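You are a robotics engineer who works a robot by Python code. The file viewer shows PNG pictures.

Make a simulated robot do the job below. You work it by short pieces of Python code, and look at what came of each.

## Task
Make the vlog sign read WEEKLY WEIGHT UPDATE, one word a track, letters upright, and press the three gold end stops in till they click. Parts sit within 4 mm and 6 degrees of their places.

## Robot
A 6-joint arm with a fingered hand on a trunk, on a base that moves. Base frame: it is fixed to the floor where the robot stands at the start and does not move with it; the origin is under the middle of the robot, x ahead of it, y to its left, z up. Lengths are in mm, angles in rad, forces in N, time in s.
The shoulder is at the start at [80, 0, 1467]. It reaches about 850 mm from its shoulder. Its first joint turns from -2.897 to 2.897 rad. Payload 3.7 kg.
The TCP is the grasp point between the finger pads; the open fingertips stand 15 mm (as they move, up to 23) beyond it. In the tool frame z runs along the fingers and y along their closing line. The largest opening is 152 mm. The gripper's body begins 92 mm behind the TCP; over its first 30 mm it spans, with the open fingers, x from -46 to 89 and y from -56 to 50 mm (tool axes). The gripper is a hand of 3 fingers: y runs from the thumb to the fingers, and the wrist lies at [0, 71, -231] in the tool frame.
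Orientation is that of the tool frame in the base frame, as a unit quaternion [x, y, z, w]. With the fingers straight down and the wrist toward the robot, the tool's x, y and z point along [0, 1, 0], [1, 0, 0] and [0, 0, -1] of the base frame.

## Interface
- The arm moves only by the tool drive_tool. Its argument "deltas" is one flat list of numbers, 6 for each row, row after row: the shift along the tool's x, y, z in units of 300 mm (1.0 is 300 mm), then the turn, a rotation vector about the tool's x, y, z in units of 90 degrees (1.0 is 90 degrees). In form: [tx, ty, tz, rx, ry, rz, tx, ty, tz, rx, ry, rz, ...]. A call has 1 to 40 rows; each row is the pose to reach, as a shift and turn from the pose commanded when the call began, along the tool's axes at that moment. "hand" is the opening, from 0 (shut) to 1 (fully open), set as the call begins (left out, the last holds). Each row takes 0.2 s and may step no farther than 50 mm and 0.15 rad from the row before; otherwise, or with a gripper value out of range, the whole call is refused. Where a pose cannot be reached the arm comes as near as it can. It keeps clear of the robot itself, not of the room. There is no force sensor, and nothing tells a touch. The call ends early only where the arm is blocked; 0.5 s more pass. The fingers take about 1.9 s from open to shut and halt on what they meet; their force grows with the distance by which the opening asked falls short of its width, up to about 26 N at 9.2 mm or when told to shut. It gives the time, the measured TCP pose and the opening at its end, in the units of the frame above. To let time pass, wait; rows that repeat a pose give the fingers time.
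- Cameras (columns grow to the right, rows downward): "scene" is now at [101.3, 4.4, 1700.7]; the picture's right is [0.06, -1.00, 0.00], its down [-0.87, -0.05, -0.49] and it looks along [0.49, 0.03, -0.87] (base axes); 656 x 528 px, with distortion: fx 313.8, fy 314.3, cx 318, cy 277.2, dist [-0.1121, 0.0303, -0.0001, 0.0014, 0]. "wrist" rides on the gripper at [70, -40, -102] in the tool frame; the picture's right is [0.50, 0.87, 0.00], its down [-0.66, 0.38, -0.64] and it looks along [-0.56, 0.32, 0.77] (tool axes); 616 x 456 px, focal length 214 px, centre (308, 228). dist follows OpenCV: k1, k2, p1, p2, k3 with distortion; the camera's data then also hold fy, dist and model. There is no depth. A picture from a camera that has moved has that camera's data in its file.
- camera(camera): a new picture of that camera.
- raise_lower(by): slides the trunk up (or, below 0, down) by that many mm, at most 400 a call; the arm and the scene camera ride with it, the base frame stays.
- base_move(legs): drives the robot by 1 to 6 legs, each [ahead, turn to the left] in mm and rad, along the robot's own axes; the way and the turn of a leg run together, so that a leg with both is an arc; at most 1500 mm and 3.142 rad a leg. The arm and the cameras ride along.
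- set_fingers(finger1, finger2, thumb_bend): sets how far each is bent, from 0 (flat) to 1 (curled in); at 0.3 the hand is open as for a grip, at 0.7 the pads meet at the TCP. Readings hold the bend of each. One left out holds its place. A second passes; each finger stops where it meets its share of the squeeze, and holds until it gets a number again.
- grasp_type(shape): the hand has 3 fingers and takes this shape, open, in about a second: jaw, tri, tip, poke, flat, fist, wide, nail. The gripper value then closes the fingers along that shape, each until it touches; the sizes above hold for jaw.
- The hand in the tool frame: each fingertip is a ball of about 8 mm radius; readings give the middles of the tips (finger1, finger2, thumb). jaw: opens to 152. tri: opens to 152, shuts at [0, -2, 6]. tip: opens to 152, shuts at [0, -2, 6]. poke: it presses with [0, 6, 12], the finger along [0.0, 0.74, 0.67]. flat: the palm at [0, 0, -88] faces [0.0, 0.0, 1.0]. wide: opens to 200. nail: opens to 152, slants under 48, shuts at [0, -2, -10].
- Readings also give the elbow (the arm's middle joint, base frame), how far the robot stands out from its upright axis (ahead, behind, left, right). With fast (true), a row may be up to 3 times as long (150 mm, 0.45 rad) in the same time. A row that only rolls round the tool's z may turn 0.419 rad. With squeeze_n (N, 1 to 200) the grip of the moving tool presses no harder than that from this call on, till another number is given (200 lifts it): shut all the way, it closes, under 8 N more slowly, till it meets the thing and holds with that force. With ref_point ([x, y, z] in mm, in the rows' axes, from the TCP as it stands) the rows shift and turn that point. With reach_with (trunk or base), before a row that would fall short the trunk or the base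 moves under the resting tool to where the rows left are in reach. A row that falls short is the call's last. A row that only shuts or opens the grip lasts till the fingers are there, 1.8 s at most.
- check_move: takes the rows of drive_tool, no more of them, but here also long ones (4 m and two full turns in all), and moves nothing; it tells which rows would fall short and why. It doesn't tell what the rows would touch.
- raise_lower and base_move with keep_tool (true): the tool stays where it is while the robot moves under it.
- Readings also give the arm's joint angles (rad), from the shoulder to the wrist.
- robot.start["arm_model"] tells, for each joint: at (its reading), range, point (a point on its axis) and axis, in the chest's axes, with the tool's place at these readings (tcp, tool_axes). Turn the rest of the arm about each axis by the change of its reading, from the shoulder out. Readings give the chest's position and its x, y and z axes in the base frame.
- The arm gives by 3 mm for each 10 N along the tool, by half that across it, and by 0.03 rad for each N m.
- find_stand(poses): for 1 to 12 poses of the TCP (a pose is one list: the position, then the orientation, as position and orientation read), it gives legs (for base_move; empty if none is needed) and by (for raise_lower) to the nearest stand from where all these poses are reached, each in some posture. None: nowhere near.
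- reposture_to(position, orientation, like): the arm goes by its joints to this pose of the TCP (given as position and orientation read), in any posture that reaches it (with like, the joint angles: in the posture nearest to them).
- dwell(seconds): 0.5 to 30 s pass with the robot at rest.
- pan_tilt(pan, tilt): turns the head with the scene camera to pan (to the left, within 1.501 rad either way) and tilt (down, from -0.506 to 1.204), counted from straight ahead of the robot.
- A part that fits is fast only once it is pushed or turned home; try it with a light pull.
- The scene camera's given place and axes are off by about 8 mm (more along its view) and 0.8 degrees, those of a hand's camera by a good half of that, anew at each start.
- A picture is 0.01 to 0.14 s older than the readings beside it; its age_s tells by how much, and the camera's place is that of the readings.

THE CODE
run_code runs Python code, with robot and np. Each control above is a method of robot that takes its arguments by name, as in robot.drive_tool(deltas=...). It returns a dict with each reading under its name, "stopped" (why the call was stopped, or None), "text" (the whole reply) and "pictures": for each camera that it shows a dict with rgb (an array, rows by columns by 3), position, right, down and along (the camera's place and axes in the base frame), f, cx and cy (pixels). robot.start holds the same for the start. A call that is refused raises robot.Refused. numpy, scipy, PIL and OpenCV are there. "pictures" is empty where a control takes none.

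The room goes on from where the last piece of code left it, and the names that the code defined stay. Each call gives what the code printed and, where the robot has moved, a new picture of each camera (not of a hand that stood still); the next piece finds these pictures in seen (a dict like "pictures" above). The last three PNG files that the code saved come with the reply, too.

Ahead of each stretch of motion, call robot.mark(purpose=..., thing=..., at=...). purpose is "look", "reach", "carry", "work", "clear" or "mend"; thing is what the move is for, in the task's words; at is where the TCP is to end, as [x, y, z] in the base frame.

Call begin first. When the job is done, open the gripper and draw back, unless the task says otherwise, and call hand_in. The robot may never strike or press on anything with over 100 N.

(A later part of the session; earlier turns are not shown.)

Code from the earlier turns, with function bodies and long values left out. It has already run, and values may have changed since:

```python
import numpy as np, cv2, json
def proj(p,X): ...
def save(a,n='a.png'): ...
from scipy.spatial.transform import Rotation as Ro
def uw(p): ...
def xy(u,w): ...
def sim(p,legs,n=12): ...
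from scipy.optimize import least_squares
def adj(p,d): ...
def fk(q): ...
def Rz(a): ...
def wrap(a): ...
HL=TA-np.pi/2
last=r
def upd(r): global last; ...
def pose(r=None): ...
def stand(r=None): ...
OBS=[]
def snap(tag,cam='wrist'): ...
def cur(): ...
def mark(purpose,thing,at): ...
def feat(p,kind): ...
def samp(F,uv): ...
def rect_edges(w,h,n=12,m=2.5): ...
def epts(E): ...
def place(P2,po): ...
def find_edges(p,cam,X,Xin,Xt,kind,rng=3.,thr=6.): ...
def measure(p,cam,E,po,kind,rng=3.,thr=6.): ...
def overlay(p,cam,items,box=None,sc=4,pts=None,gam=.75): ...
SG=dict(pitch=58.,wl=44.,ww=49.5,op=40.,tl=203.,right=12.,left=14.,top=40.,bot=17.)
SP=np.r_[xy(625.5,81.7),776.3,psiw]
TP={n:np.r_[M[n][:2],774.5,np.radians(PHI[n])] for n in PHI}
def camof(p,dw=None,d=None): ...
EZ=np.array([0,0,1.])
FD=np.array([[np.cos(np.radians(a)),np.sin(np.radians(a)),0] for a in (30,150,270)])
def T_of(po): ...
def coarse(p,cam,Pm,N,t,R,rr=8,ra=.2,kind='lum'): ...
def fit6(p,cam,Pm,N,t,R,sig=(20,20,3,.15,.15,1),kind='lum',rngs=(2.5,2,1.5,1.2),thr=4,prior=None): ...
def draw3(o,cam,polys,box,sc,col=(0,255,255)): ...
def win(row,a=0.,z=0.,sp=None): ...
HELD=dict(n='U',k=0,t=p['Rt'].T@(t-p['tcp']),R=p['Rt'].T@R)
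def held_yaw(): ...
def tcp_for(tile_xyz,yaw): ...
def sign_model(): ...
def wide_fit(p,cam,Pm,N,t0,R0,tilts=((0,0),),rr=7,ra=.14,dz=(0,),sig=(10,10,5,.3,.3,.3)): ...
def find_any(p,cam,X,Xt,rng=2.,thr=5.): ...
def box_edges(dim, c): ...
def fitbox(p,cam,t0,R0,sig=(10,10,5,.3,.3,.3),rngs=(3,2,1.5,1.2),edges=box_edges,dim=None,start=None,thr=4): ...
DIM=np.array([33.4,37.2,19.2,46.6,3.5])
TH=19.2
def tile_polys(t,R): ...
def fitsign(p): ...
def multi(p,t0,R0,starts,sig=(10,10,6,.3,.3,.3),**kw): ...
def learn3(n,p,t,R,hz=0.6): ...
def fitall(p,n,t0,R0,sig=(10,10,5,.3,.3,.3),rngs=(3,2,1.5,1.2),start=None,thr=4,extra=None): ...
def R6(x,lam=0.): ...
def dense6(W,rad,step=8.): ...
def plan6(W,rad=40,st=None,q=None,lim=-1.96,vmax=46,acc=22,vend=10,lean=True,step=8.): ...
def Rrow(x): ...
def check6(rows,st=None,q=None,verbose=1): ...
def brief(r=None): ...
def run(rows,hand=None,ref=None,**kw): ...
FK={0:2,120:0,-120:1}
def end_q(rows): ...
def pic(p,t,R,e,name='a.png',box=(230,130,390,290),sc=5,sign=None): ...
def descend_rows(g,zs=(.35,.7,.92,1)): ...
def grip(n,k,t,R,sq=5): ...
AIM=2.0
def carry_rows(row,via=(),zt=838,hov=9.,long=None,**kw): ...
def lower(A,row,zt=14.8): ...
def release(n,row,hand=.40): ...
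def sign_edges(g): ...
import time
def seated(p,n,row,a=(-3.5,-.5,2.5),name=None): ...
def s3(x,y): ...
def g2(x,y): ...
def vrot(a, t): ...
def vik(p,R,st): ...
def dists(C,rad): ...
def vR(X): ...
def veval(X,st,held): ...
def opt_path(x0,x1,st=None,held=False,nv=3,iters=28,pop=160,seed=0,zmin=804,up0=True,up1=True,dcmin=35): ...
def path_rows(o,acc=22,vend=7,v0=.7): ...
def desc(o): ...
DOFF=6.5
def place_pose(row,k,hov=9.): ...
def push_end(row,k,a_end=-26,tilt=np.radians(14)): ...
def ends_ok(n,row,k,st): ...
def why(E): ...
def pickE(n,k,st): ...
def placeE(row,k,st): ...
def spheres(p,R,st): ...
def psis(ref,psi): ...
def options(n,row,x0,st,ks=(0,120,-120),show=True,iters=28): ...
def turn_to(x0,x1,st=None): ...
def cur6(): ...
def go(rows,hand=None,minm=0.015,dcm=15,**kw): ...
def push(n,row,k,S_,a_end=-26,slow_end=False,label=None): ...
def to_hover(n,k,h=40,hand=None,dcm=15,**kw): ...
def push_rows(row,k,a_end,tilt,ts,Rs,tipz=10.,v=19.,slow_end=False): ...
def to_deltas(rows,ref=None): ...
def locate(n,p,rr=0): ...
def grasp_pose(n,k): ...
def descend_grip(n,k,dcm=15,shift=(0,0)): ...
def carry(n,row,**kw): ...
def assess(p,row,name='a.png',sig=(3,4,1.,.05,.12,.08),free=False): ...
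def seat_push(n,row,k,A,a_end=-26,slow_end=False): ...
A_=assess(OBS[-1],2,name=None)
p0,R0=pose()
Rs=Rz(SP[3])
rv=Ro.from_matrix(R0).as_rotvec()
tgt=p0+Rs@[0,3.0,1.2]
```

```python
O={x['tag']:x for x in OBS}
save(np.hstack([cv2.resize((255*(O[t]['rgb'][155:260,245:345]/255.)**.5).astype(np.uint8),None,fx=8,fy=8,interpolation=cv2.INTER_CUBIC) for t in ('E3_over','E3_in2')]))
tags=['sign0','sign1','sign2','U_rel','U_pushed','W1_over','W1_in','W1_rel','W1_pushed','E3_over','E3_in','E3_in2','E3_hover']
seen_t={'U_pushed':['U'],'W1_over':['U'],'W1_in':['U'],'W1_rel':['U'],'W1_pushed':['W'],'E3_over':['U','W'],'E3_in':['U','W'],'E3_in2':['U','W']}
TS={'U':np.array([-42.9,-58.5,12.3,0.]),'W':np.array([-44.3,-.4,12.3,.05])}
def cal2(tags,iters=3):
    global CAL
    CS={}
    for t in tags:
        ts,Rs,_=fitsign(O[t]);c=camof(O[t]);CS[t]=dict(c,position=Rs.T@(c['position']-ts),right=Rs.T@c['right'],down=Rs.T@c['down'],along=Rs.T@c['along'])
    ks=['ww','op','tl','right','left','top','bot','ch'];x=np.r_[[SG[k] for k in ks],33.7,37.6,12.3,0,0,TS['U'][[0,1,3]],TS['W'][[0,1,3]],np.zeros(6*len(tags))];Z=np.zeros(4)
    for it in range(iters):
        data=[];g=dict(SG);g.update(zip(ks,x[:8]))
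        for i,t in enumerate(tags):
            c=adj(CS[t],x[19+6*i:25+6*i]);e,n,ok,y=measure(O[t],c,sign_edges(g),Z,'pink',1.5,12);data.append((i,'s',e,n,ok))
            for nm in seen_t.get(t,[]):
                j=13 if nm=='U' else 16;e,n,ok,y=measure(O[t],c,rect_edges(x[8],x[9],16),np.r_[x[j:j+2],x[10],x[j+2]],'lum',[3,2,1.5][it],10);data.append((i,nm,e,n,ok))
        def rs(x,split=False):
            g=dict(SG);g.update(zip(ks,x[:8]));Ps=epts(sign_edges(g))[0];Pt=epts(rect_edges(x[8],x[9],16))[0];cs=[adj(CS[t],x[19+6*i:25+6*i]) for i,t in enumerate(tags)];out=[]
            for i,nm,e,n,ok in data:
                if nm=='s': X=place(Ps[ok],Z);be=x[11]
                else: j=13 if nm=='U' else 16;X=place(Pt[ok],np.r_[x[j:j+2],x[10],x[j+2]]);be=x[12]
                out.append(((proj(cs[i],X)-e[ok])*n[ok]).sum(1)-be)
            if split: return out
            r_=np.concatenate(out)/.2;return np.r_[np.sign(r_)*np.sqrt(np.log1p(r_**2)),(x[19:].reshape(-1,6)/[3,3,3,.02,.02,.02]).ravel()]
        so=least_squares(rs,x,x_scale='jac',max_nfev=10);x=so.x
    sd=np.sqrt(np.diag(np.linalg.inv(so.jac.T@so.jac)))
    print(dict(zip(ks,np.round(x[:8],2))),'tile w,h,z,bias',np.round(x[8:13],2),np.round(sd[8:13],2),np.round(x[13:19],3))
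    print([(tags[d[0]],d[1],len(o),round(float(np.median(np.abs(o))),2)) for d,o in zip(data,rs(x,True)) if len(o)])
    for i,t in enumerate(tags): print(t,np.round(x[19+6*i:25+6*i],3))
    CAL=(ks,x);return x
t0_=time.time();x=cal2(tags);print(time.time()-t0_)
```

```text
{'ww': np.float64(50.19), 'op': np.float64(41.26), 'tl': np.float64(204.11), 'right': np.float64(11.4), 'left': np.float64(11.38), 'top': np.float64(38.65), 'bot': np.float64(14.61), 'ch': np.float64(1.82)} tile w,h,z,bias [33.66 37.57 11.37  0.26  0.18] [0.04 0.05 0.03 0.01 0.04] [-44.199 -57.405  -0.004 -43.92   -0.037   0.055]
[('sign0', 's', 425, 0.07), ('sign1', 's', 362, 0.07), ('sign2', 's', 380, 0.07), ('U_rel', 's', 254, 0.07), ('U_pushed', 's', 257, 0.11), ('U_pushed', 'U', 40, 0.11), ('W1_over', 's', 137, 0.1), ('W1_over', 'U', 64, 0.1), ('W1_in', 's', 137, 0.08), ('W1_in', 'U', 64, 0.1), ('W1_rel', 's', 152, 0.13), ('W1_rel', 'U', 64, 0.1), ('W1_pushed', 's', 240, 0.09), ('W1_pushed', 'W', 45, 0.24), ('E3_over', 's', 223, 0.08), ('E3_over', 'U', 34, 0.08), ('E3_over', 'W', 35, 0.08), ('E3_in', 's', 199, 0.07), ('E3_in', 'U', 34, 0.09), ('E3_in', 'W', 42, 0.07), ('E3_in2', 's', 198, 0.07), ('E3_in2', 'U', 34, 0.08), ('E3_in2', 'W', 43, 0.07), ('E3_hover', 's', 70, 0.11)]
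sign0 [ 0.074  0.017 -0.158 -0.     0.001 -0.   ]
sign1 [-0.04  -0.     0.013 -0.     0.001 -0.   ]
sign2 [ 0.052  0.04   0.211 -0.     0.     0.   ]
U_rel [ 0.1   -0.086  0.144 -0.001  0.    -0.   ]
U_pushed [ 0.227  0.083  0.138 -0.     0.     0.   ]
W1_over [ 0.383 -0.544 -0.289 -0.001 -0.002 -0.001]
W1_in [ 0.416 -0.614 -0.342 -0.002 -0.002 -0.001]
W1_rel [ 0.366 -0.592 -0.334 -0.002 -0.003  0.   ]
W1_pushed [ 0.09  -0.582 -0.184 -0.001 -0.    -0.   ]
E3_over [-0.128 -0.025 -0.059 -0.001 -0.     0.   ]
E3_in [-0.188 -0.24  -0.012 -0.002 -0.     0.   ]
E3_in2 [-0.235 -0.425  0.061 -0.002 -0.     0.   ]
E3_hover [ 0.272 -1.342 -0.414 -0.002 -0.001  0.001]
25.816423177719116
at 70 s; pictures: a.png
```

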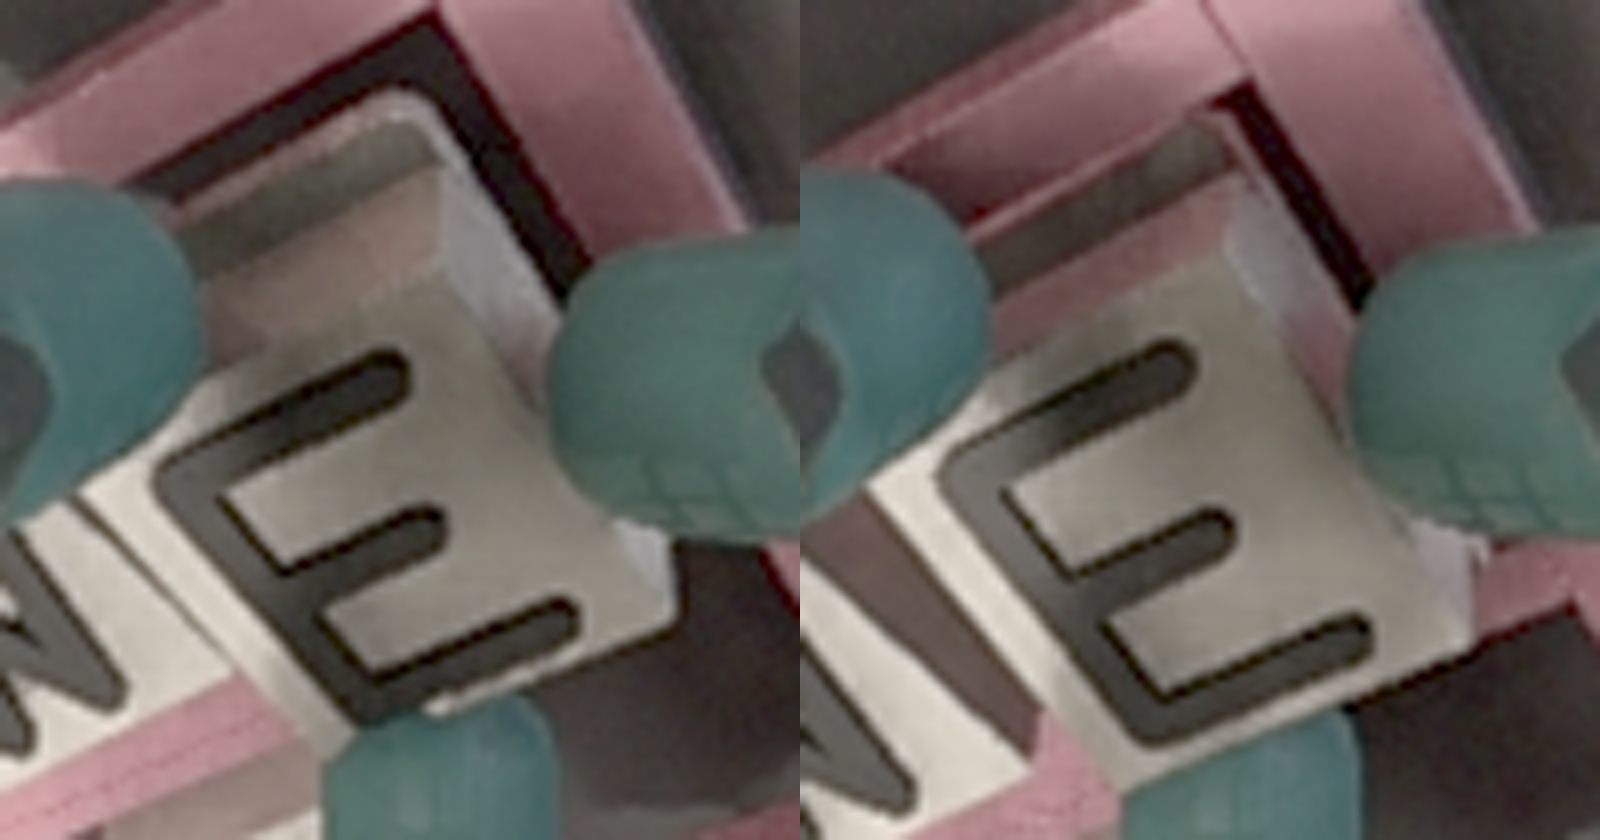

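```python
SG.update(zip(*[CAL[0],CAL[1][:8]]));DIM=np.array([33.7,37.6,19.0,48.1,3.2]);TH=19.0
if '_fe0' not in globals(): _fe0,_fa0=find_edges,find_any
def debias(p,e,n):
    F=feat(p,'lum');a,b=samp(F,e+1.7*n),samp(F,e-1.7*n);return e+n*(0.5*(a-b)/(a+b+1e-6))[:,None]
def find_edges(p,cam,X,Xin,Xt,kind,rng=3.,thr=6.):
    e,n,ok,y=_fe0(p,cam,X,Xin,Xt,kind,rng,thr);return debias(p,e,n),n,ok,y
def find_any(p,cam,X,Xt,rng=2.,thr=5.):
    e,n,ok,y=_fa0(p,cam,X,Xt,rng,thr);return debias(p,e,n),n,ok,y
x=cal2(tags,2)
SG.update(zip(*[CAL[0],CAL[1][:8]]))
p0,R0=pose();rv=Ro.from_matrix(R0).as_rotvec()
go(np.array([np.r_[p0+[0,0,3.2],rv]]))
p=snap('E3_in3')
q_=O['E3_down'];out=multi(q_,*T_of(TP['E3']),[((0,0,0),(0,0,0)),((0,0,-1),(0,0,0))],sig=(6,6,2,.003,.003,.2));print(out[0][1],out[0][3]);print(learn3('E3',q_,*out[0][1:3]))
for t in ('E3_over','E3_in2'): assess(O[t],2,name=None,free=True)
B=assess(p,2,name='a.png',free=True)
```

```text
{'ww': np.float64(50.23), 'op': np.float64(41.31), 'tl': np.float64(204.03), 'right': np.float64(11.45), 'left': np.float64(11.45), 'top': np.float64(38.72), 'bot': np.float64(14.72), 'ch': np.float64(1.79)} tile w,h,z,bias [33.62 37.73 11.35 -0.02 -0.09] [0.04 0.05 0.03 0.01 0.03] [-44.246 -57.437  -0.005 -43.976  -0.115   0.054]
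[('sign0', 's', 425, 0.06), ('sign1', 's', 364, 0.06), ('sign2', 's', 380, 0.07), ('U_rel', 's', 254, 0.08), ('U_pushed', 's', 257, 0.11), ('U_pushed', 'U', 41, 0.14), ('W1_over', 's', 137, 0.1), ('W1_over', 'U', 64, 0.1), ('W1_in', 's', 137, 0.08), ('W1_in', 'U', 64, 0.08), ('W1_rel', 's', 150, 0.12), ('W1_rel', 'U', 64, 0.08), ('W1_pushed', 's', 240, 0.08), ('W1_pushed', 'W', 44, 0.13), ('E3_over', 's', 223, 0.07), ('E3_over', 'U', 34, 0.06), ('E3_over', 'W', 35, 0.05), ('E3_in', 's', 200, 0.07), ('E3_in', 'U', 34, 0.06), ('E3_in', 'W', 42, 0.08), ('E3_in2', 's', 199, 0.07), ('E3_in2', 'U', 34, 0.07), ('E3_in2', 'W', 43, 0.04), ('E3_hover', 's', 72, 0.08)]
sign0 [ 0.161 -0.022 -0.137  0.    -0.    -0.   ]
sign1 [ 0.036  0.127 -0.206  0.001 -0.     0.   ]
sign2 [-0.01   0.072 -0.075  0.    -0.    -0.   ]
U_rel [ 0.009 -0.022 -0.099 -0.     0.    -0.   ]
U_pushed [ 0.34   0.433 -0.249  0.002 -0.001  0.001]
W1_over [ 0.052  0.01  -0.1   -0.    -0.    -0.   ]
W1_in [ 0.039 -0.002 -0.11  -0.    -0.    -0.   ]
W1_rel [ 0.015 -0.097 -0.175 -0.    -0.     0.   ]
W1_pushed [ 0.086 -0.259 -0.24  -0.001 -0.    -0.   ]
E3_over [ 0.011  0.109 -0.113  0.     0.     0.   ]
E3_in [ 0.013  0.054 -0.096  0.     0.     0.   ]
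E3_in2 [ 0.027  0.039 -0.083  0.     0.    -0.   ]
E3_hover [ 1.402 -0.114 -0.551  0.    -0.002  0.001]
rows 1 D 540 mq 0.25 dq 0.01 card 382 | t 70.7  uwz [626.4  74.7] 792.7 psi -160.4 tilt 0.1 tips [[16.6, 10.3, 3.1], [-26.0, 15.1, 6.3], [-0.1, -28.1, 6.3]] chest [837.7, 525.0, 1439.0]
   miss [-0.9  1.1 -2.6] [0.26 0.37 0.  ]
[480.61883528 155.93943269 772.58226744] {'n': 81, 'inl': 69, 'of': 94, 'med': 0.17, 'sd': array([0.085, 0.117, 0.2  , 0.003, 0.002, 0.002])}
88
  sign shift [-0.29 -2.4  -1.7 ] [-0.02  0.03 -0.06] 225 0.07 | in tool [-6.85 -0.61  4.27] {'n': 131, 'inl': 118, 'of': 182, 'med': 0.13} finger mid 2.29
  tile bottom rel window (a,b,z) [ 1.77 -0.68  8.51] rot [-0.8 -0.4 -0.6]
  sign shift [ 0.58 -0.95  0.82] [-0.15  0.02  0.03] 202 0.07 | in tool [-3.6  -2.79 -0.2 ] {'n': 142, 'inl': 108, 'of': 182, 'med': 0.17} finger mid 0.51
  tile bottom rel window (a,b,z) [ 0.76 -1.26 -2.69] rot [-9.1 -0.9  1.1]
  sign shift [-0.65 -0.88  0.45] [ 0.04  0.08 -0.08] 205 0.06 | in tool [-4.91 -3.02  0.08] {'n': 139, 'inl': 120, 'of': 182, 'med': 0.13} finger mid -0.58
  tile bottom rel window (a,b,z) [ 1.52  0.5  -2.17] rot [-5.6 -0.7 -0.6]
at 71 s; pictures: scene, wrist, a.png
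```

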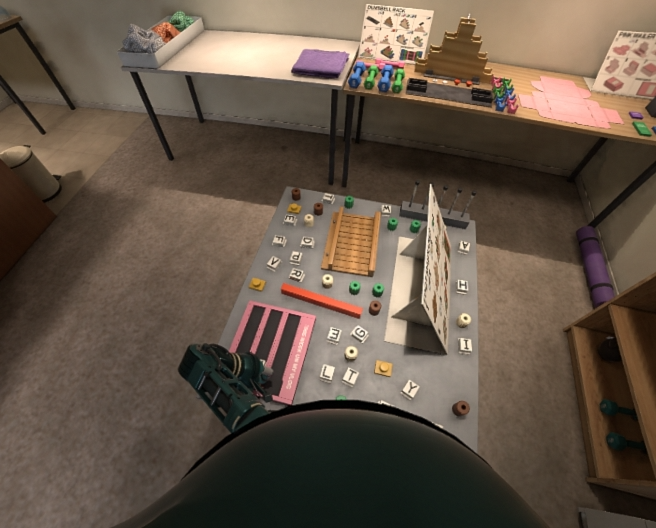

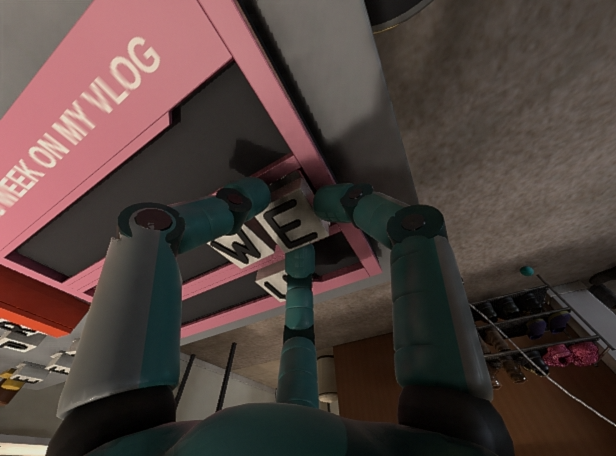

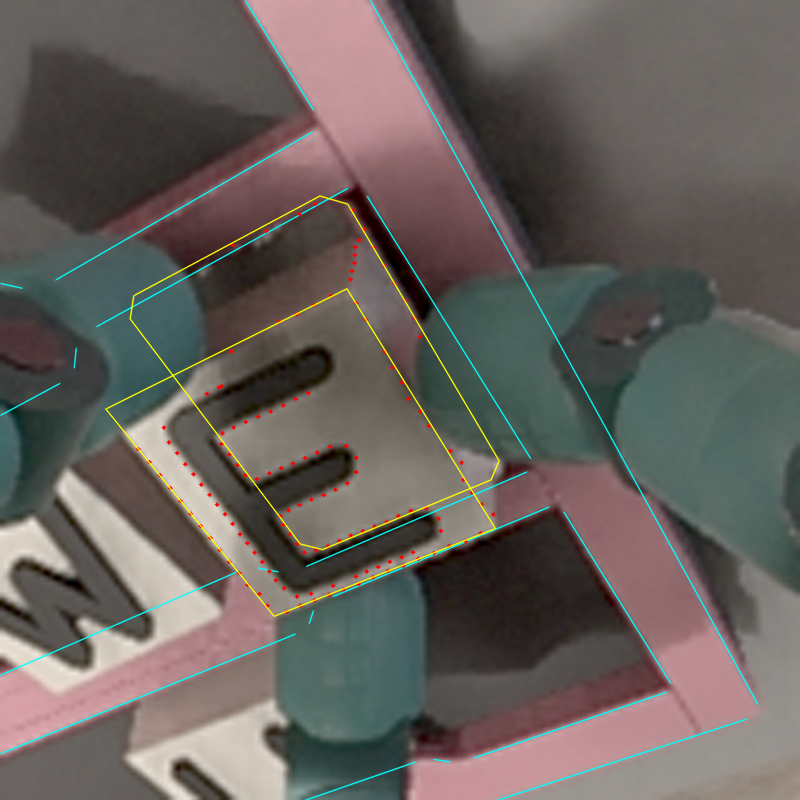

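```python
SEAT=11.35
def seated(p,n,row,a=(-.5,2.5,-3.5),name=None):
    ts,Rs,i1=fitsign(p);wc=ts+Rs@[0,(2-row)*SG['pitch'],0];out=[]
    for z,rx in ((SEAT,0),(15,.14),(15,-.14)):
      for aa in a:
        t,R,info,e=fitall(p,n,wc+Rs@[aa,0,z],Rs@Ro.from_rotvec([rx,0,0]).as_matrix(),sig=(5,3,3,.1,.1,.1));out.append((info['inl'],t,R,info,e))
        if info['inl']>.68*info['of']: break
      if out[-1][0]>.68*info['of']: break
    _,t,R,info,e=max(out,key=lambda o:o[0]);top=Rs.T@(t-wc);rv=np.degrees(Ro.from_matrix(Rs.T@R).as_rotvec())
    print('  seat',n,'top',np.round(top,2),'rot',np.round(rv,1),info)
    ok=top[2]<13.4 and abs(rv[0])<3 and abs(rv[1])<3 and info['inl']>.45*info['of']
    return dict(ok=ok,top=top,ts=ts,Rs=Rs,o=pic(p,t,R,e,name,sign=(ts,Rs)))
def push(n,row,k,S_,a_end=-26,slow_end=False,label=None):
    r1,e_=push_rows(row,k,a_end,np.radians(14),S_['ts'],S_['Rs'],tipz=9.6,slow_end=slow_end)
    mark("work",label or "letter "+n[0],r1[-1]);go(r1)
    p=snap(n+'_pushed');ts,Rs,i1=fitsign(p);wc=ts+Rs@[0,(2-row)*SG['pitch'],0];out=[]
    for da in (0,2.5,-2.5):
        t,R,info,e=fitall(p,n,wc+Rs@[a_end-16.85+da,0,SEAT],Rs,sig=(4,2,1,.02,.02,.05),rngs=(3,2,1.5));out.append((info['inl'],t,R,info,e))
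    _,t,R,info,e=max(out,key=lambda o:o[0]);top=Rs.T@(t-wc)
    print('  pushed',n,np.round(top,2),np.round(np.degrees(Ro.from_matrix(Rs.T@R).as_rotvec()),1),info)
    return dict(ok=abs(top[0]-a_end+16.85)<3.5 and info['inl']>.35*info['of'],top=top,o=pic(p,t,R,e,None,box=(200,120,420,290),sc=4,sign=(ts,Rs)))
mark("carry","letter E",cur())
S_=release('E3',2);save(S_['o']);assert S_['ok']
P_=push('E3',2,120,S_);save(P_['o'],'b.png')
```

```text
t 72.1  uwz [626.3  74.2] 793.5 psi -160.5 tilt 0.2 tips [[32.9, 19.7, 5.5], [-34.8, 20.5, 6.9], [0.7, -39.6, 6.0]] chest [837.7, 525.2, 1439.1]
  seat E3 top [-1.8   0.57 11.5 ] rot [-0.  -0.2 -1.8] {'n': 157, 'inl': 143, 'of': 182, 'med': 0.12}
push yaw 0 rows 6 D 552 mq 0.24 dq 0.11 card 352 | t 73.6  uwz [627.9 135. ] 800.3 psi -161.2 tilt 13.9 tips [[32.9, 19.7, 5.5], [-33.2, 19.0, 5.5], [0.7, -39.6, 6.0]] chest [837.7, 524.9, 1439.1]
   miss [-1.2  0.6 -0.1] [ 0.07 -0.07 -0.02]
  pushed E3 [-43.32   0.73  12.03] [0.3 0.5 1.1] {'n': 153, 'inl': 111, 'of': 182, 'med': 0.2}
at 74 s; pictures: scene, wrist, a.png, b.png
```

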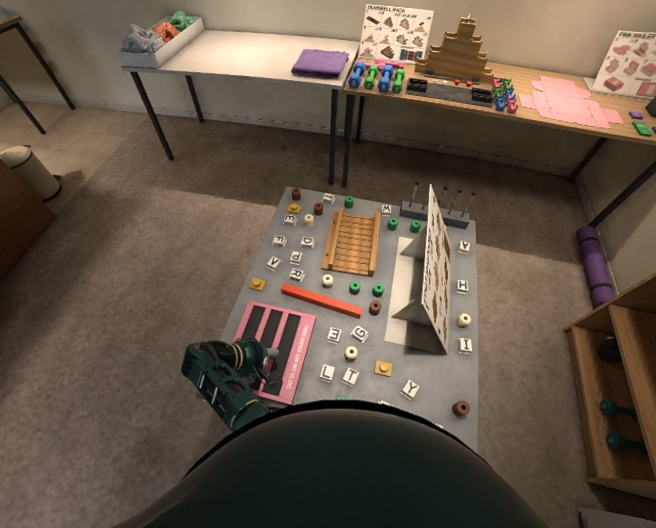

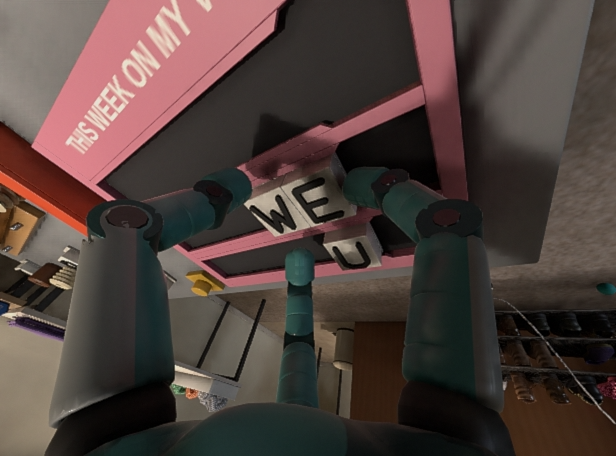

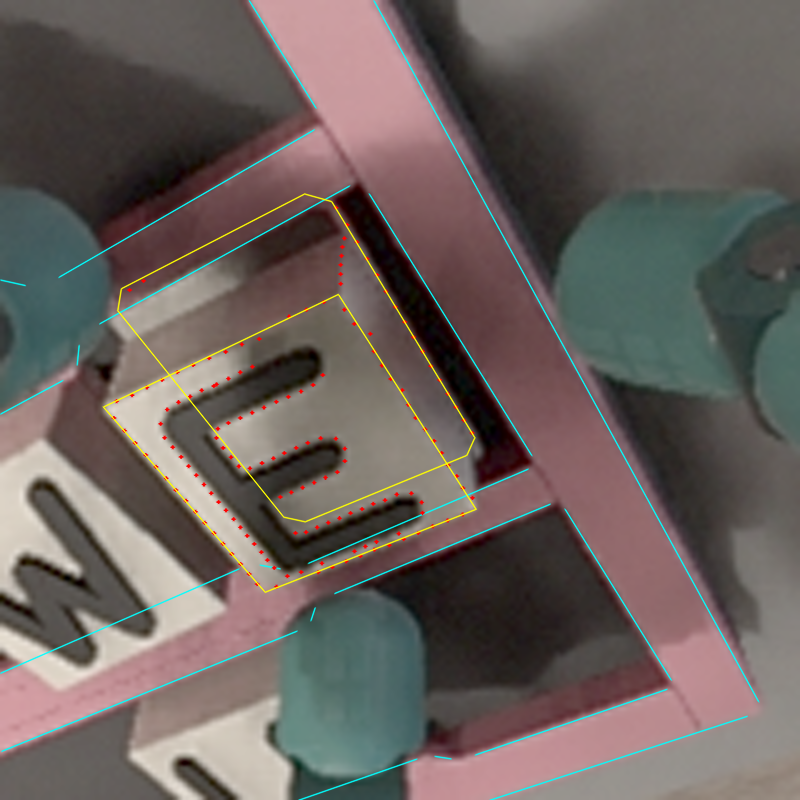

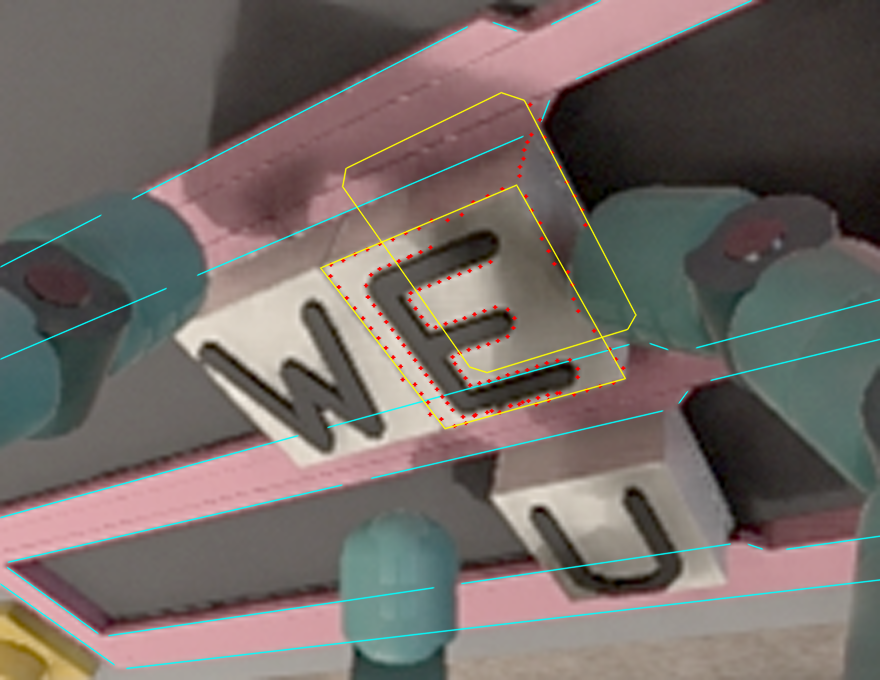

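```python
def ride(x,sa,sb):
    x=np.array(list(x)+[0]*(6-len(x)),float);d=sb[2]-sa[2];y=x.copy();Rd=Rz(d)
    y[:3]=Rd@(x[:3]-[sa[0],sa[1],sa[3]])+[sb[0],sb[1],sb[3]];y[3]+=d;y[4:]=Rd[:2,:2]@x[4:];return y
def ride_check(x,sa,legs):
    o=sim(sa[:3],legs,10);out=[]
    for a in o:
        sb=[*a,sa[3]];y=ride(x,sa,sb);C,rad,D,q=spheres(y[:3],R6(y),sb);legsxy=np.array([xy(39,40),xy(737,40),xy(39,842),xy(737,842)])
        col=np.array([Rz(a[2])[:2,:2]@c+a[:2] for c in ([-94,105],[-94,-105],[-205,105],[-205,-105],[-94,0])]);cu=uw(col)
        dt=np.linalg.norm(cu-np.clip(cu,[0,0],[780,882]),axis=1).min()
        out.append([dists(C,rad),np.linalg.norm(legsxy-a[:2],axis=1).min()-268-22,dt])
    print('ride: obstacle/leg/column clearance',np.round(np.min(out,0)),'end base',np.round(uw(o[-1])),round(o[-1,2]-HL,3),'hand',np.round(uw(y)))
    return np.min(out,0)
st=stand();ST2=[*xy(367,-40),HL-.15,st[3]]
x0=cur6();xw=ride([*xy(70,205),838,np.radians(176)],ST2,st);xw=turn_to(x0,xw);print(uw(xw),np.degrees(xw[3]-x0[3]))
o=opt_path(x0,xw,up1=False);print(desc(o))
leg=[[float(np.linalg.norm(np.array(ST2[:2])-st[:2])*1.004),float(ST2[2]-st[2])]];c=ride_check(xw,st,leg)
assert o['pen']<2 and c[0]>40
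mark("reach","letter I",grasp_pose('I180',0))
go(path_rows(o,vend=12));upd(robot.base_move(legs=leg));brief();print(uw(stand()[:2]),stand()[2]-HL,last['robot x, y, heading'],last['text'][-60:])
STAND='L2';p=snap('L2_arrive')
save(overlay(p,camof(p),[(sign_edges(SG),SP)]+[(rect_edges(33.7,37.6,m=0),TP[t]) for t in ('I','K','Y','E2','G','T1','L','H')],None,2))
```

```text
[155.88847575 121.57007398] -6.260627245152909
T 11 pen 0.0 card 121 col 66 mq 0.23 D 551 tilt 14
ride: obstacle/leg/column clearance [ 55.  48. 117.] end base [367. -40.] -0.15 hand [ 70. 205.]
rows 13 D 539 mq 0.23 dq 0.21 card 121 | t 76.7  uwz [154.9 122.6] 836.3 psi -166.6 tilt 0.4 tips [[32.9, 19.7, 5.5], [-33.2, 19.0, 5.5], [0.7, -39.6, 6.0]] chest [837.7, 525.3, 1439.1]
   miss [-1.2 -0.8 -1.7] [-0.3  -0.2   0.14]
t 78.6  uwz [ 71.2 209.6] 837.6 psi 176.5 tilt 0.2 tips [[32.9, 19.7, 5.5], [-33.2, 19.0, 5.5], [0.7, -39.6, 6.0]] chest [807.2, 363.0, 1440.2]
[366.9424172  -35.75055888] -0.14530923757949243 [809.8, 362.8, -1.901] 0004], [-0.0009, -0.0015, 1.0]]
head pan, tilt: [0.098, 1.0]
at 79 s; pictures: scene, wrist, a.png
```

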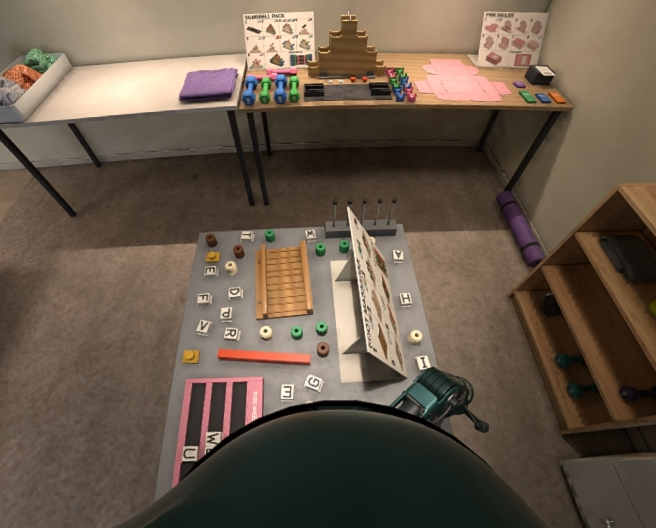

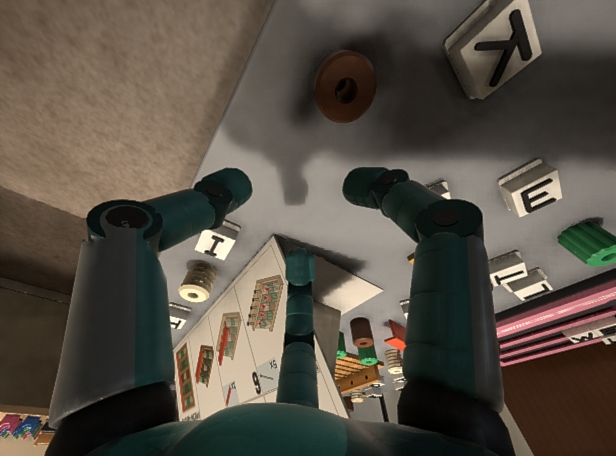

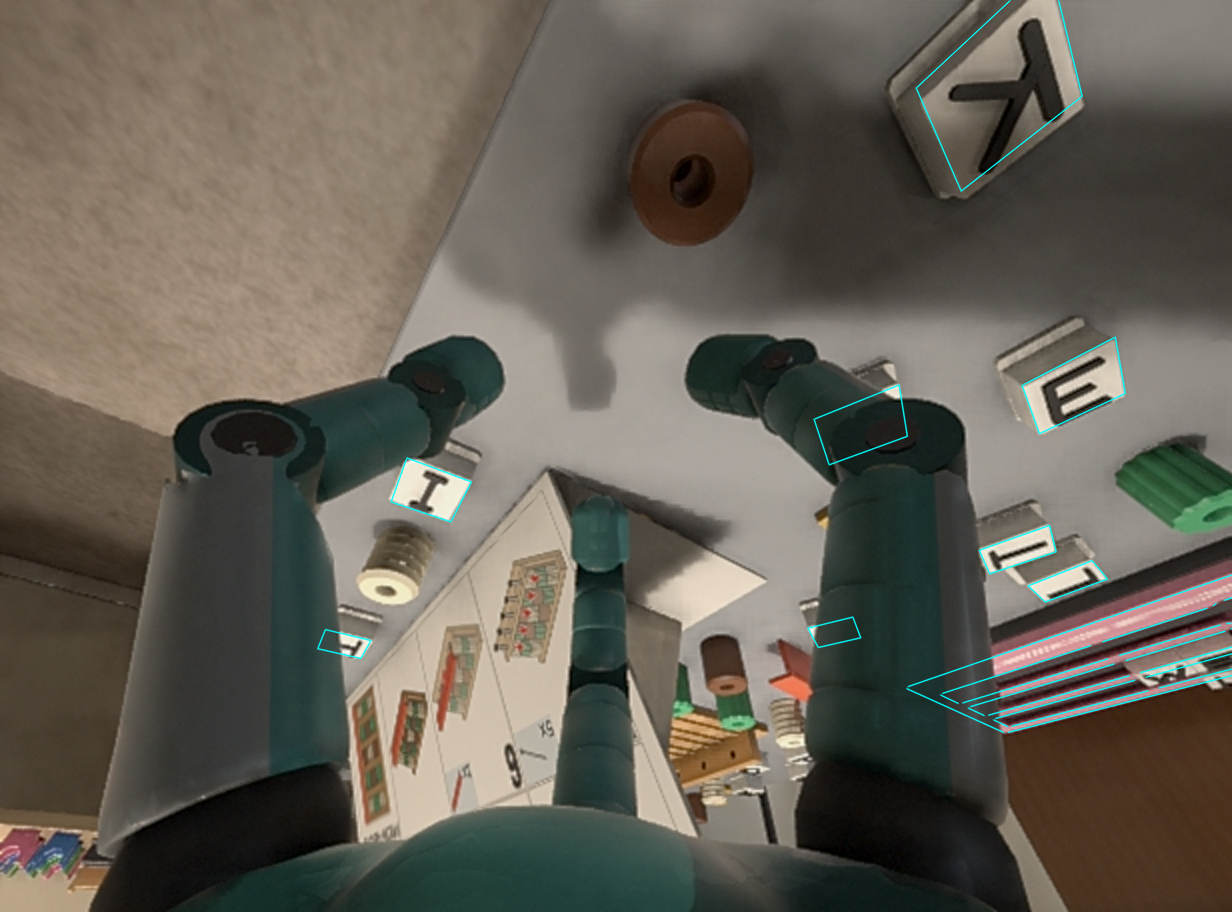

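```python
def locate(n,p,rr=0,sz=.5):
    cam=camof(p);t,R=T_of(TP[n])
    if rr:
        P2,N=epts(rect_edges(33.8,37.6));t,R=coarse(p,cam,np.c_[P2,np.zeros(len(P2))],np.c_[N,np.zeros(len(N))],t,R,rr,.14)
    out=multi(p,t,R,[((0,0,0),(0,0,0)),((1,1,0),(0,0,.03)),((-1,-1,0),(0,0,-.03)),((1,-1,0),(0,0,0)),((-1,1,0),(0,0,0))],sig=(6,6,sz,.003,.003,.2))
    _,t,R,info,e=out[0];po=np.r_[t[:2],TP[n][2],np.arctan2(R[1,0],R[0,0])];mv=po[:2]-TP[n][:2]
    print('  ',n,'uw',np.round(uw(po),1),'yaw %.1f'%np.degrees(po[3]),'z %.1f'%t[2],'moved',np.round(mv,1),'%.1f'%np.degrees(wrap(po[3]-TP[n][3])),info['inl'],info['n'],info['med'])
    info['mv']=np.linalg.norm(mv);TP[n]=po;return t,R,e,info
for n in TP:
    if n[:2]!='st': TP[n][2]=772.5
def grasp_pose(n,k):
    t=TP[n];return np.r_[t[:2]+DOFF*np.array([np.cos(t[3]),np.sin(t[3])]),t[2]+.5,t[3]+np.radians(k)]
def descend_grip(n,k,dcm=15,shift=(0,0),rows=None):
    g=grasp_pose(n,k);g[:2]+=shift
    if rows is not False: go(descend_rows(g,(.25,.62,.9,1)) if rows is None else rows,dcm=dcm)
    p=snap(n+'_down');t,R,e,info=locate(n,p,sz=1.2);tt=p['Rt'].T@(t-p['tcp']);f=FD[FK[k]];d,l=-(tt@f),tt@np.cross(EZ,f)
    print('   in hand: ahead %.1f side %.1f z %.1f'%(d,l,tt[2]),'letter',learn3(n,p,t,R));o1=pic(p,t,R,e,None)
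    if not(3.5<d<10.5 and abs(l)<3.8 and -2.5<tt[2]<2.6 and info['inl']>35): save(o1);raise RuntimeError('check the grasp')
    o2=grip(n,k,t,R);save(np.hstack([o1,o2]),'a.png')
def assess(p,row,name='a.png',sig=(3,4,2.,.05,.12,.08),free=False):
    n=HELD['n'];ts,Rs,i1=fitsign(p)
    t0,R0=p['tcp']+p['Rt']@HELD['t'],p['Rt']@HELD['R'];out=[]
    for dt,dr in (((0,0,0),(0,0,0)),((-2,0,0),(0,-.08,0)),((2,0,0),(0,.05,0)),((0,1.5,0),(0,0,0)),((0,-1.5,0),(0,0,0)))+((((0,0,3),(.1,0,0)),((0,0,3),(-.1,0,0))) if free else ()):
        t,R,i2,e=fitall(p,n,t0,R0,sig=(3,4,3,.15,.15,.08) if free else sig,start=(t0+R0@np.array(dt,float),R0@Ro.from_rotvec(dr).as_matrix()));out.append((i2['inl'],t,R,i2,e))
    _,t,R,i2,e=max(out,key=lambda o:o[0])
    wc=ts+Rs@[0,(2-row)*SG['pitch'],0];off=Rs.T@(t+R@[0,0,-TH]-wc);rv=np.degrees(Ro.from_matrix(Rs.T@R).as_rotvec());tt=p['Rt'].T@(t-p['tcp'])
    print('  sign shift',np.round(Rz(SP[3]).T@(ts-SP[:3]),2),np.round(np.degrees(Ro.from_matrix(Rz(SP[3]).T@Rs).as_rotvec()),2),i1['n'],i1['med'],'| in tool',np.round(tt,2),i2)
    print('  tile bottom rel window (a,b,z)',np.round(off,2),'rot',np.round(rv,1))
    return dict(off=off,rv=rv,t=t,R=R,ts=ts,Rs=Rs,i1=i1,i2=i2,o=pic(p,t,R,e,name,sign=(ts,Rs)),wc=wc,tt=tt,Rt=p['Rt'].T@R)
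def fitsign(p):
    Ps,Ns=sign_model();best=None
    for d in ((0,0),(2.5,0),(-2.5,0),(0,2.5),(0,-2.5)):
        t0,R0=T_of(SP);r_=fit6(p,camof(p),Ps,Ns,t0+R0@[*d,0],R0,sig=(3,3,1.5,.005,.005,.01),kind='pink',thr=8,rngs=(4,3,2,1.5),prior=(t0,R0))
        if best is None or r_[2]['n']*(r_[2]['med']<.2)>best[2]['n']*(best[2]['med']<.2): best=r_
        if best[2]['med']<.13 and best[2]['n']>110: break
    return best
SP[2]-=.5
def carry(n,row,hov=5.5,dcm=10,**kw):
    x0=cur6();g=turn_to(x0,tcp_for(win(row,AIM,TH+hov),SP[3]));o=opt_path(x0,g,held=True,**kw);print(desc(o));assert o['pen']<8
    mark("carry","letter "+n[0],g-[0,0,11,0]);go(path_rows(o,vend=6),dcm=dcm);p=snap(n+'_over');return assess(p,row,name='b.png')
TP['I']=TP['I180'].copy();locate('I',p,rr=3)
p=to_hover('I',0,dcm=10);t,R,e,info=locate('I',p,rr=3);pic(p,t,R,e,'c.png')
assert info['inl']>45
descend_grip('I',0,dcm=10)
```

```text
I uw [ 46.2 336.9] yaw 174.1 z 772.3 moved [-0.8  0. ] -1.9 55 60 0.14
T 3 pen 0.0 card 38 col 116 mq 0.48 D 548 tilt 0
rows 6 D 548 mq 0.50 dq 0.16 card 39 | t 80.3  uwz [ 39.7 335.9] 812.8 psi 174.3 tilt 0.2 tips [[32.9, 19.7, 5.5], [-33.2, 19.0, 5.5], [0.7, -39.6, 6.0]] chest [808.5, 365.4, 1439.2]
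   miss [ 0.3  1.6 -0.2] [-0.16  0.01  0.2 ]
   I uw [ 46.9 335.2] yaw 174.1 z 773.1 moved [0.9 1.5] -0.0 84 91 0.13
rows 4 D 577 mq 0.91 dq 0.09 card 23 | t 81.5  uwz [ 39.1 335.5] 772.6 psi 173.7 tilt 0.0 tips [[32.9, 19.7, 5.5], [-33.2, 19.0, 5.5], [0.7, -39.6, 6.0]] chest [808.3, 365.2, 1439.2]
   miss [-1.2  0.5 -0.4] [-0.   -0.   -0.43]
   I uw [ 47.4 336.2] yaw 173.9 z 772.1 moved [ 0.3 -1. ] -0.2 69 89 0.19
   in hand: ahead 8.2 side -1.3 z 0.5 letter 40
t 86.6  uwz [ 39.2 335.7] 772.6 psi 173.7 tilt 0.0 tips [[25.2, 13.1, 5.8], [-24.6, 14.9, 6.2], [0.2, -21.8, 5.1]] chest [808.3, 365.1, 1439.2]
held [-1.62  6.91  0.06] moved [1.2 0.5 0.4] [ 0.2  0.3 -0.3] {'n': 110, 'inl': 93, 'of': 134, 'med': 0.12} r [28.4 28.8 21.8] rc 14.9
at 87 s; pictures: scene, wrist, c.png, a.png
```

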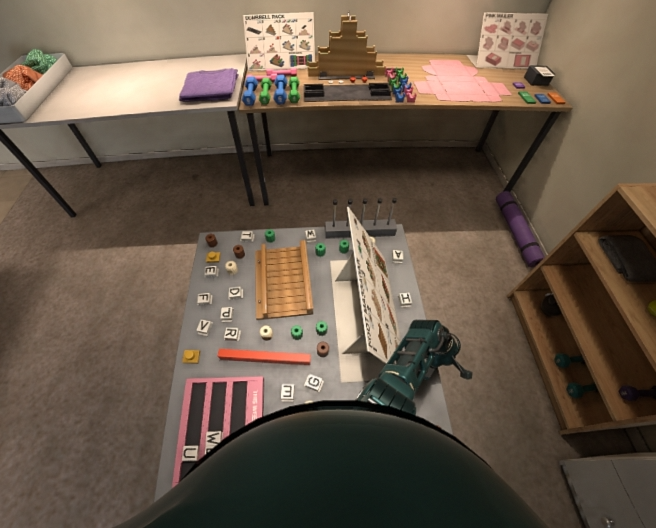

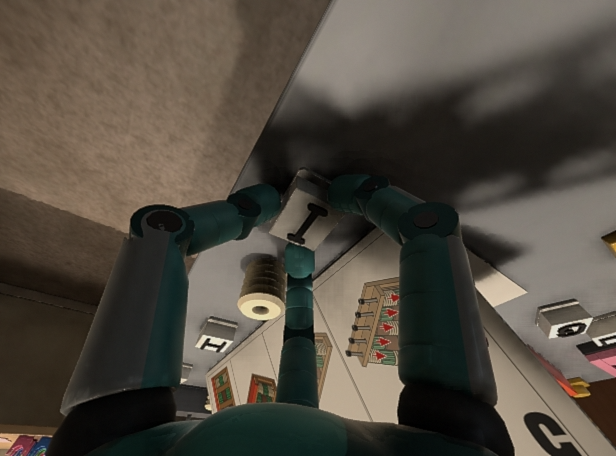

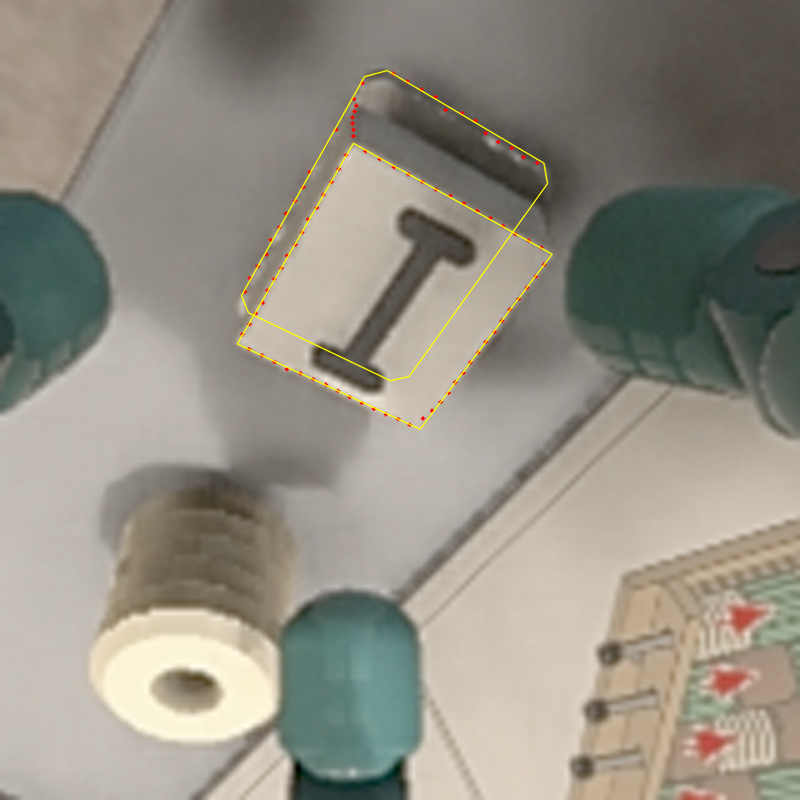

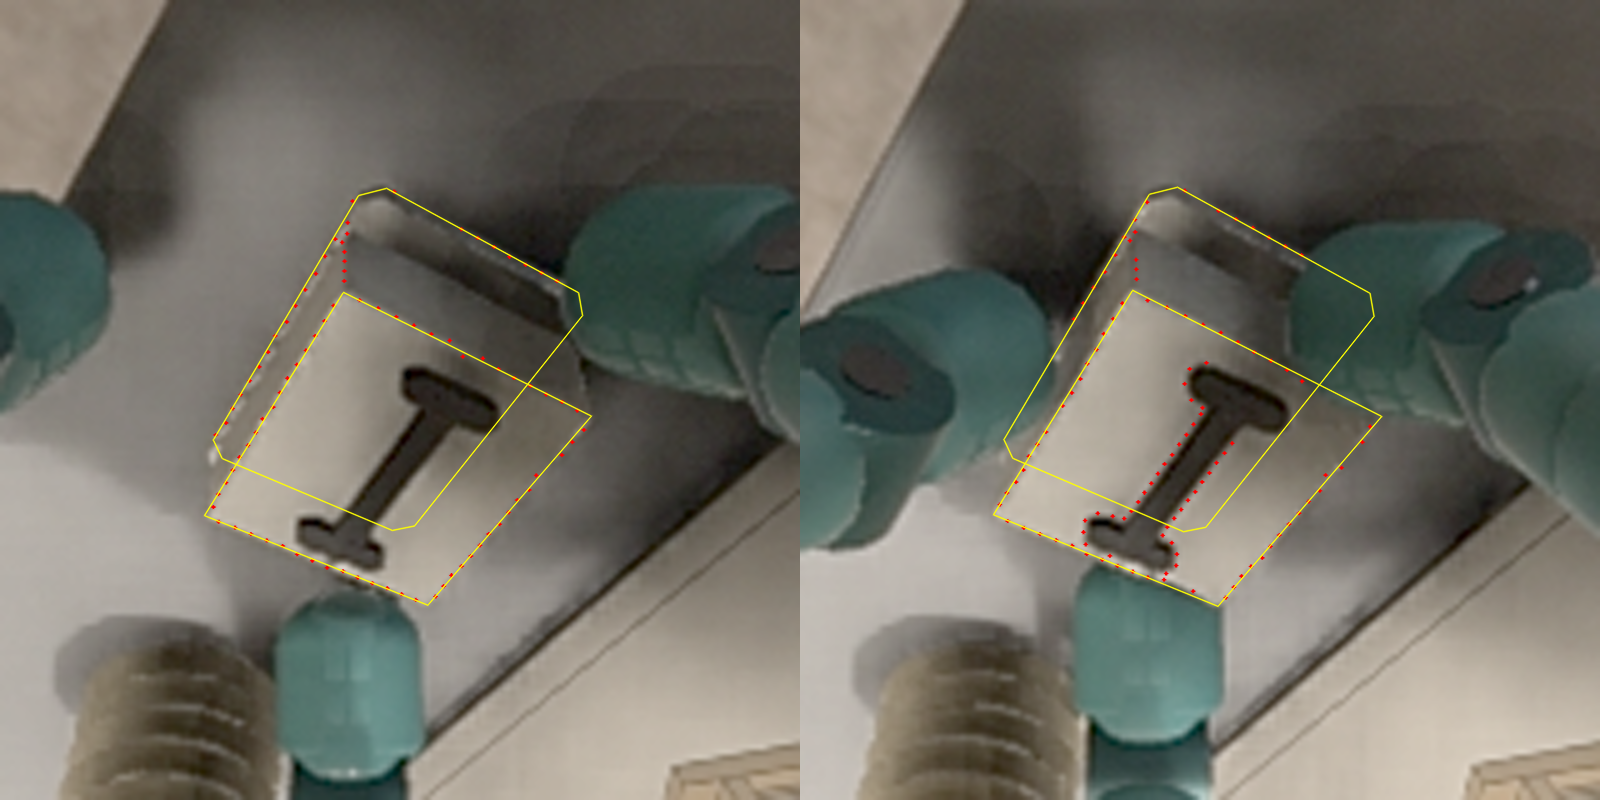

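```python
def regrip_fit():
    p=snap(HELD['n']+'_held');t0,R0=p['tcp']+p['Rt']@HELD['t'],p['Rt']@HELD['R'];out=[]
    for da in (0,-2.5,2.5):
        out.append(fitall(p,HELD['n'],t0,R0,sig=(4,4,1.5,.05,.08,.1),start=(t0+R0@[da,0,0],R0)))
    t2,R2,info,e=max(out,key=lambda o:o[2]['inl']);HELD.update(t=p['Rt'].T@(t2-p['tcp']),R=p['Rt'].T@R2)
    print('held',np.round(HELD['t'],2),np.round(np.degrees(Ro.from_matrix(R0.T@R2).as_rotvec()),1),info);return pic(p,t2,R2,e,None)
save(regrip_fit())
x0=cur6();g=turn_to(x0,tcp_for(win(2,AIM,TH+5.5),SP[3]))
os_=[opt_path(x0,g,held=True,nv=nv,iters=45,seed=sd) for nv,sd in ((3,0),(4,1))]
for o in os_: print(desc(o))
o=min(os_,key=lambda o:o['cost']);rows=path_rows(o,vend=6);check6(rows,verbose=2)
```

```text
held [-1.7   6.94  0.17] [0.  0.1 0.2] {'n': 109, 'inl': 93, 'of': 134, 'med': 0.12}
T 19 pen 0.0 card 24 col 25 mq 0.07 D 578 tilt 24
T 17 pen 0.0 card 24 col 26 mq 0.06 D 578 tilt 21
[ 40. 335.] 784.0 174 0 [ 0.56  0.32  0.95 -0.65 -0.85 -2.02] 0.0 [  24.  237. 1126.]
[ 44. 326.] 812.0 172 0 [ 0.56  0.24  1.18 -0.6  -0.98 -2.1 ] 0.0 [  34.  218. 1117.]
[ 59. 297.] 840.0 168 1 [ 0.57  0.13  1.44 -0.58 -1.14 -2.12] 0.0 [  34.  186. 1105.]
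[ 79. 259.] 854.0 161 1 [ 0.58  0.01  1.63 -0.6  -1.25 -2.08] 0.0 [  33.  152. 1098.]
[107. 225.] 861.0 154 2 [ 0.58 -0.1   1.79 -0.64 -1.34 -1.99] 0.0 [  37.  119. 1096.]
[145. 205.] 862.0 147 3 [ 0.51 -0.2   1.89 -0.66 -1.45 -1.82] 0.0 [  40.   89. 1098.]
[189. 200.] 856.0 140 4 [ 0.38 -0.27  1.93 -0.67 -1.58 -1.59] 0.0 [  42.   65. 1101.]
[234. 202.] 849.0 134 6 [ 0.22 -0.32  1.94 -0.63 -1.71 -1.34] 0.0 [  43.   48. 1104.]
[278. 207.] 844.0 127 9 [ 0.05 -0.35  1.96 -0.54 -1.82 -1.08] 0.0 [  55.   37. 1106.]
[323. 213.] 842.0 122 13 [-0.12 -0.36  1.97 -0.41 -1.9  -0.81] 0.0 [  75.   32. 1108.]
[366. 220.] 842.0 116 17 [-0.28 -0.37  1.97 -0.26 -1.93 -0.53] 0.0 [ 100.   34. 1108.]
[408. 220.] 841.0 111 20 [-0.45 -0.36  1.97 -0.12 -1.94 -0.26] 0.0 [ 130.   39. 1108.]
[447. 212.] 841.0 105 21 [-0.62 -0.35  1.96  0.02 -1.94  0.02] 0.0 [ 162.   50. 1107.]
[485. 195.] 840.0 100 20 [-0.8  -0.33  1.94  0.15 -1.93  0.29] 0.0 [ 197.   66. 1105.]
[522. 171.] 838.0 95 18 [-0.97 -0.29  1.9   0.29 -1.91  0.56] 0.0 [ 218.   84. 1102.]
[558. 144.] 836.0 90 14 [-1.12 -0.23  1.84  0.41 -1.88  0.82] 0.0 [ 230.  101. 1099.]
[591. 114.] 833.0 85 9 [-1.24 -0.14  1.75  0.52 -1.85  1.04] 0.0 [ 235.  114. 1096.]
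[617.  85.] 825.0 81 3 [-1.33 -0.05  1.61  0.62 -1.8   1.21] 0.0 [ 234.  123. 1097.]
[629.  73.] 805.0 79 0 [-1.36 -0.    1.47  0.65 -1.72  1.23] 0.0 [ 237.  127. 1098.]
[629.  72.] 800.0 79 0 [-1.36  0.    1.44  0.65 -1.7   1.21] 0.0 [ 238.  127. 1098.]
rows 20 err 0.0 margin 0.06 dq 0.27 tilt 21 card/col/elbowz [  24.   32. 1096.] q [-1.36  0.    1.44  0.65 -1.7   1.21]
at 89 s; pictures: a.png
```

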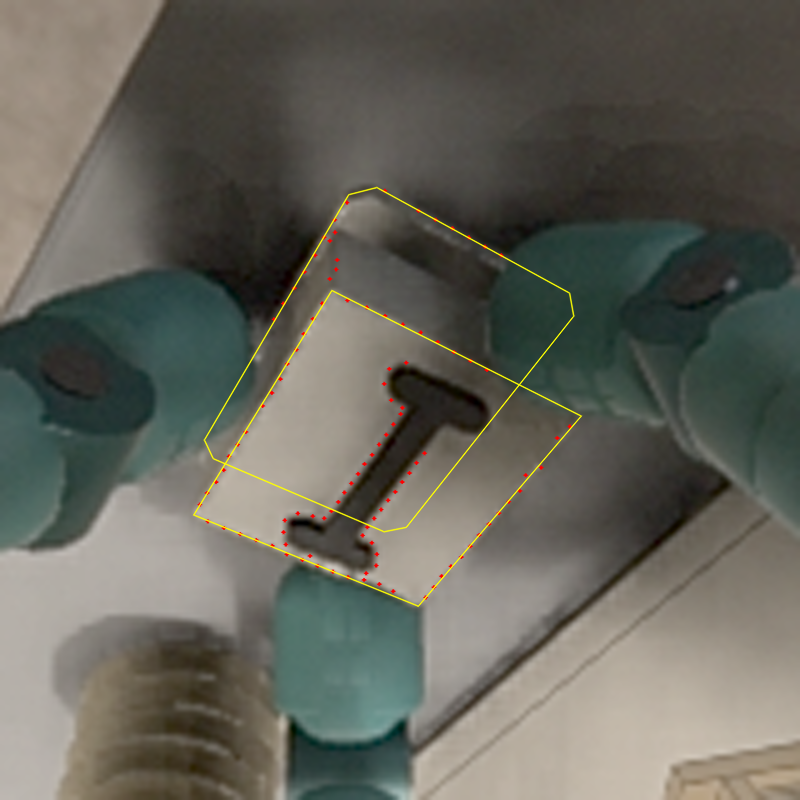

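```python
FN=['finger1','finger2','thumb_bend']
def bend_of(r_): return float(0.7-(r_-8)/190)
upd(robot.set_fingers(thumb_bend=bend_of(15.5)));brief();print(last['bend'])
save(regrip_fit())
```

```text
t 91.5  uwz [ 39.1 335.7] 772.7 psi 173.7 tilt 0.0 tips [[25.3, 15.1, 6.4], [-25.9, 14.2, 5.6], [0.3, -18.3, 5.5]] chest [808.3, 365.2, 1439.2]
[0.59, 0.59, 0.64]
held [-1.7   7.3   0.53] [ 0.2  0.1 -0.2] {'n': 103, 'inl': 86, 'of': 134, 'med': 0.12}
at 92 s; pictures: scene, wrist, a.png
```

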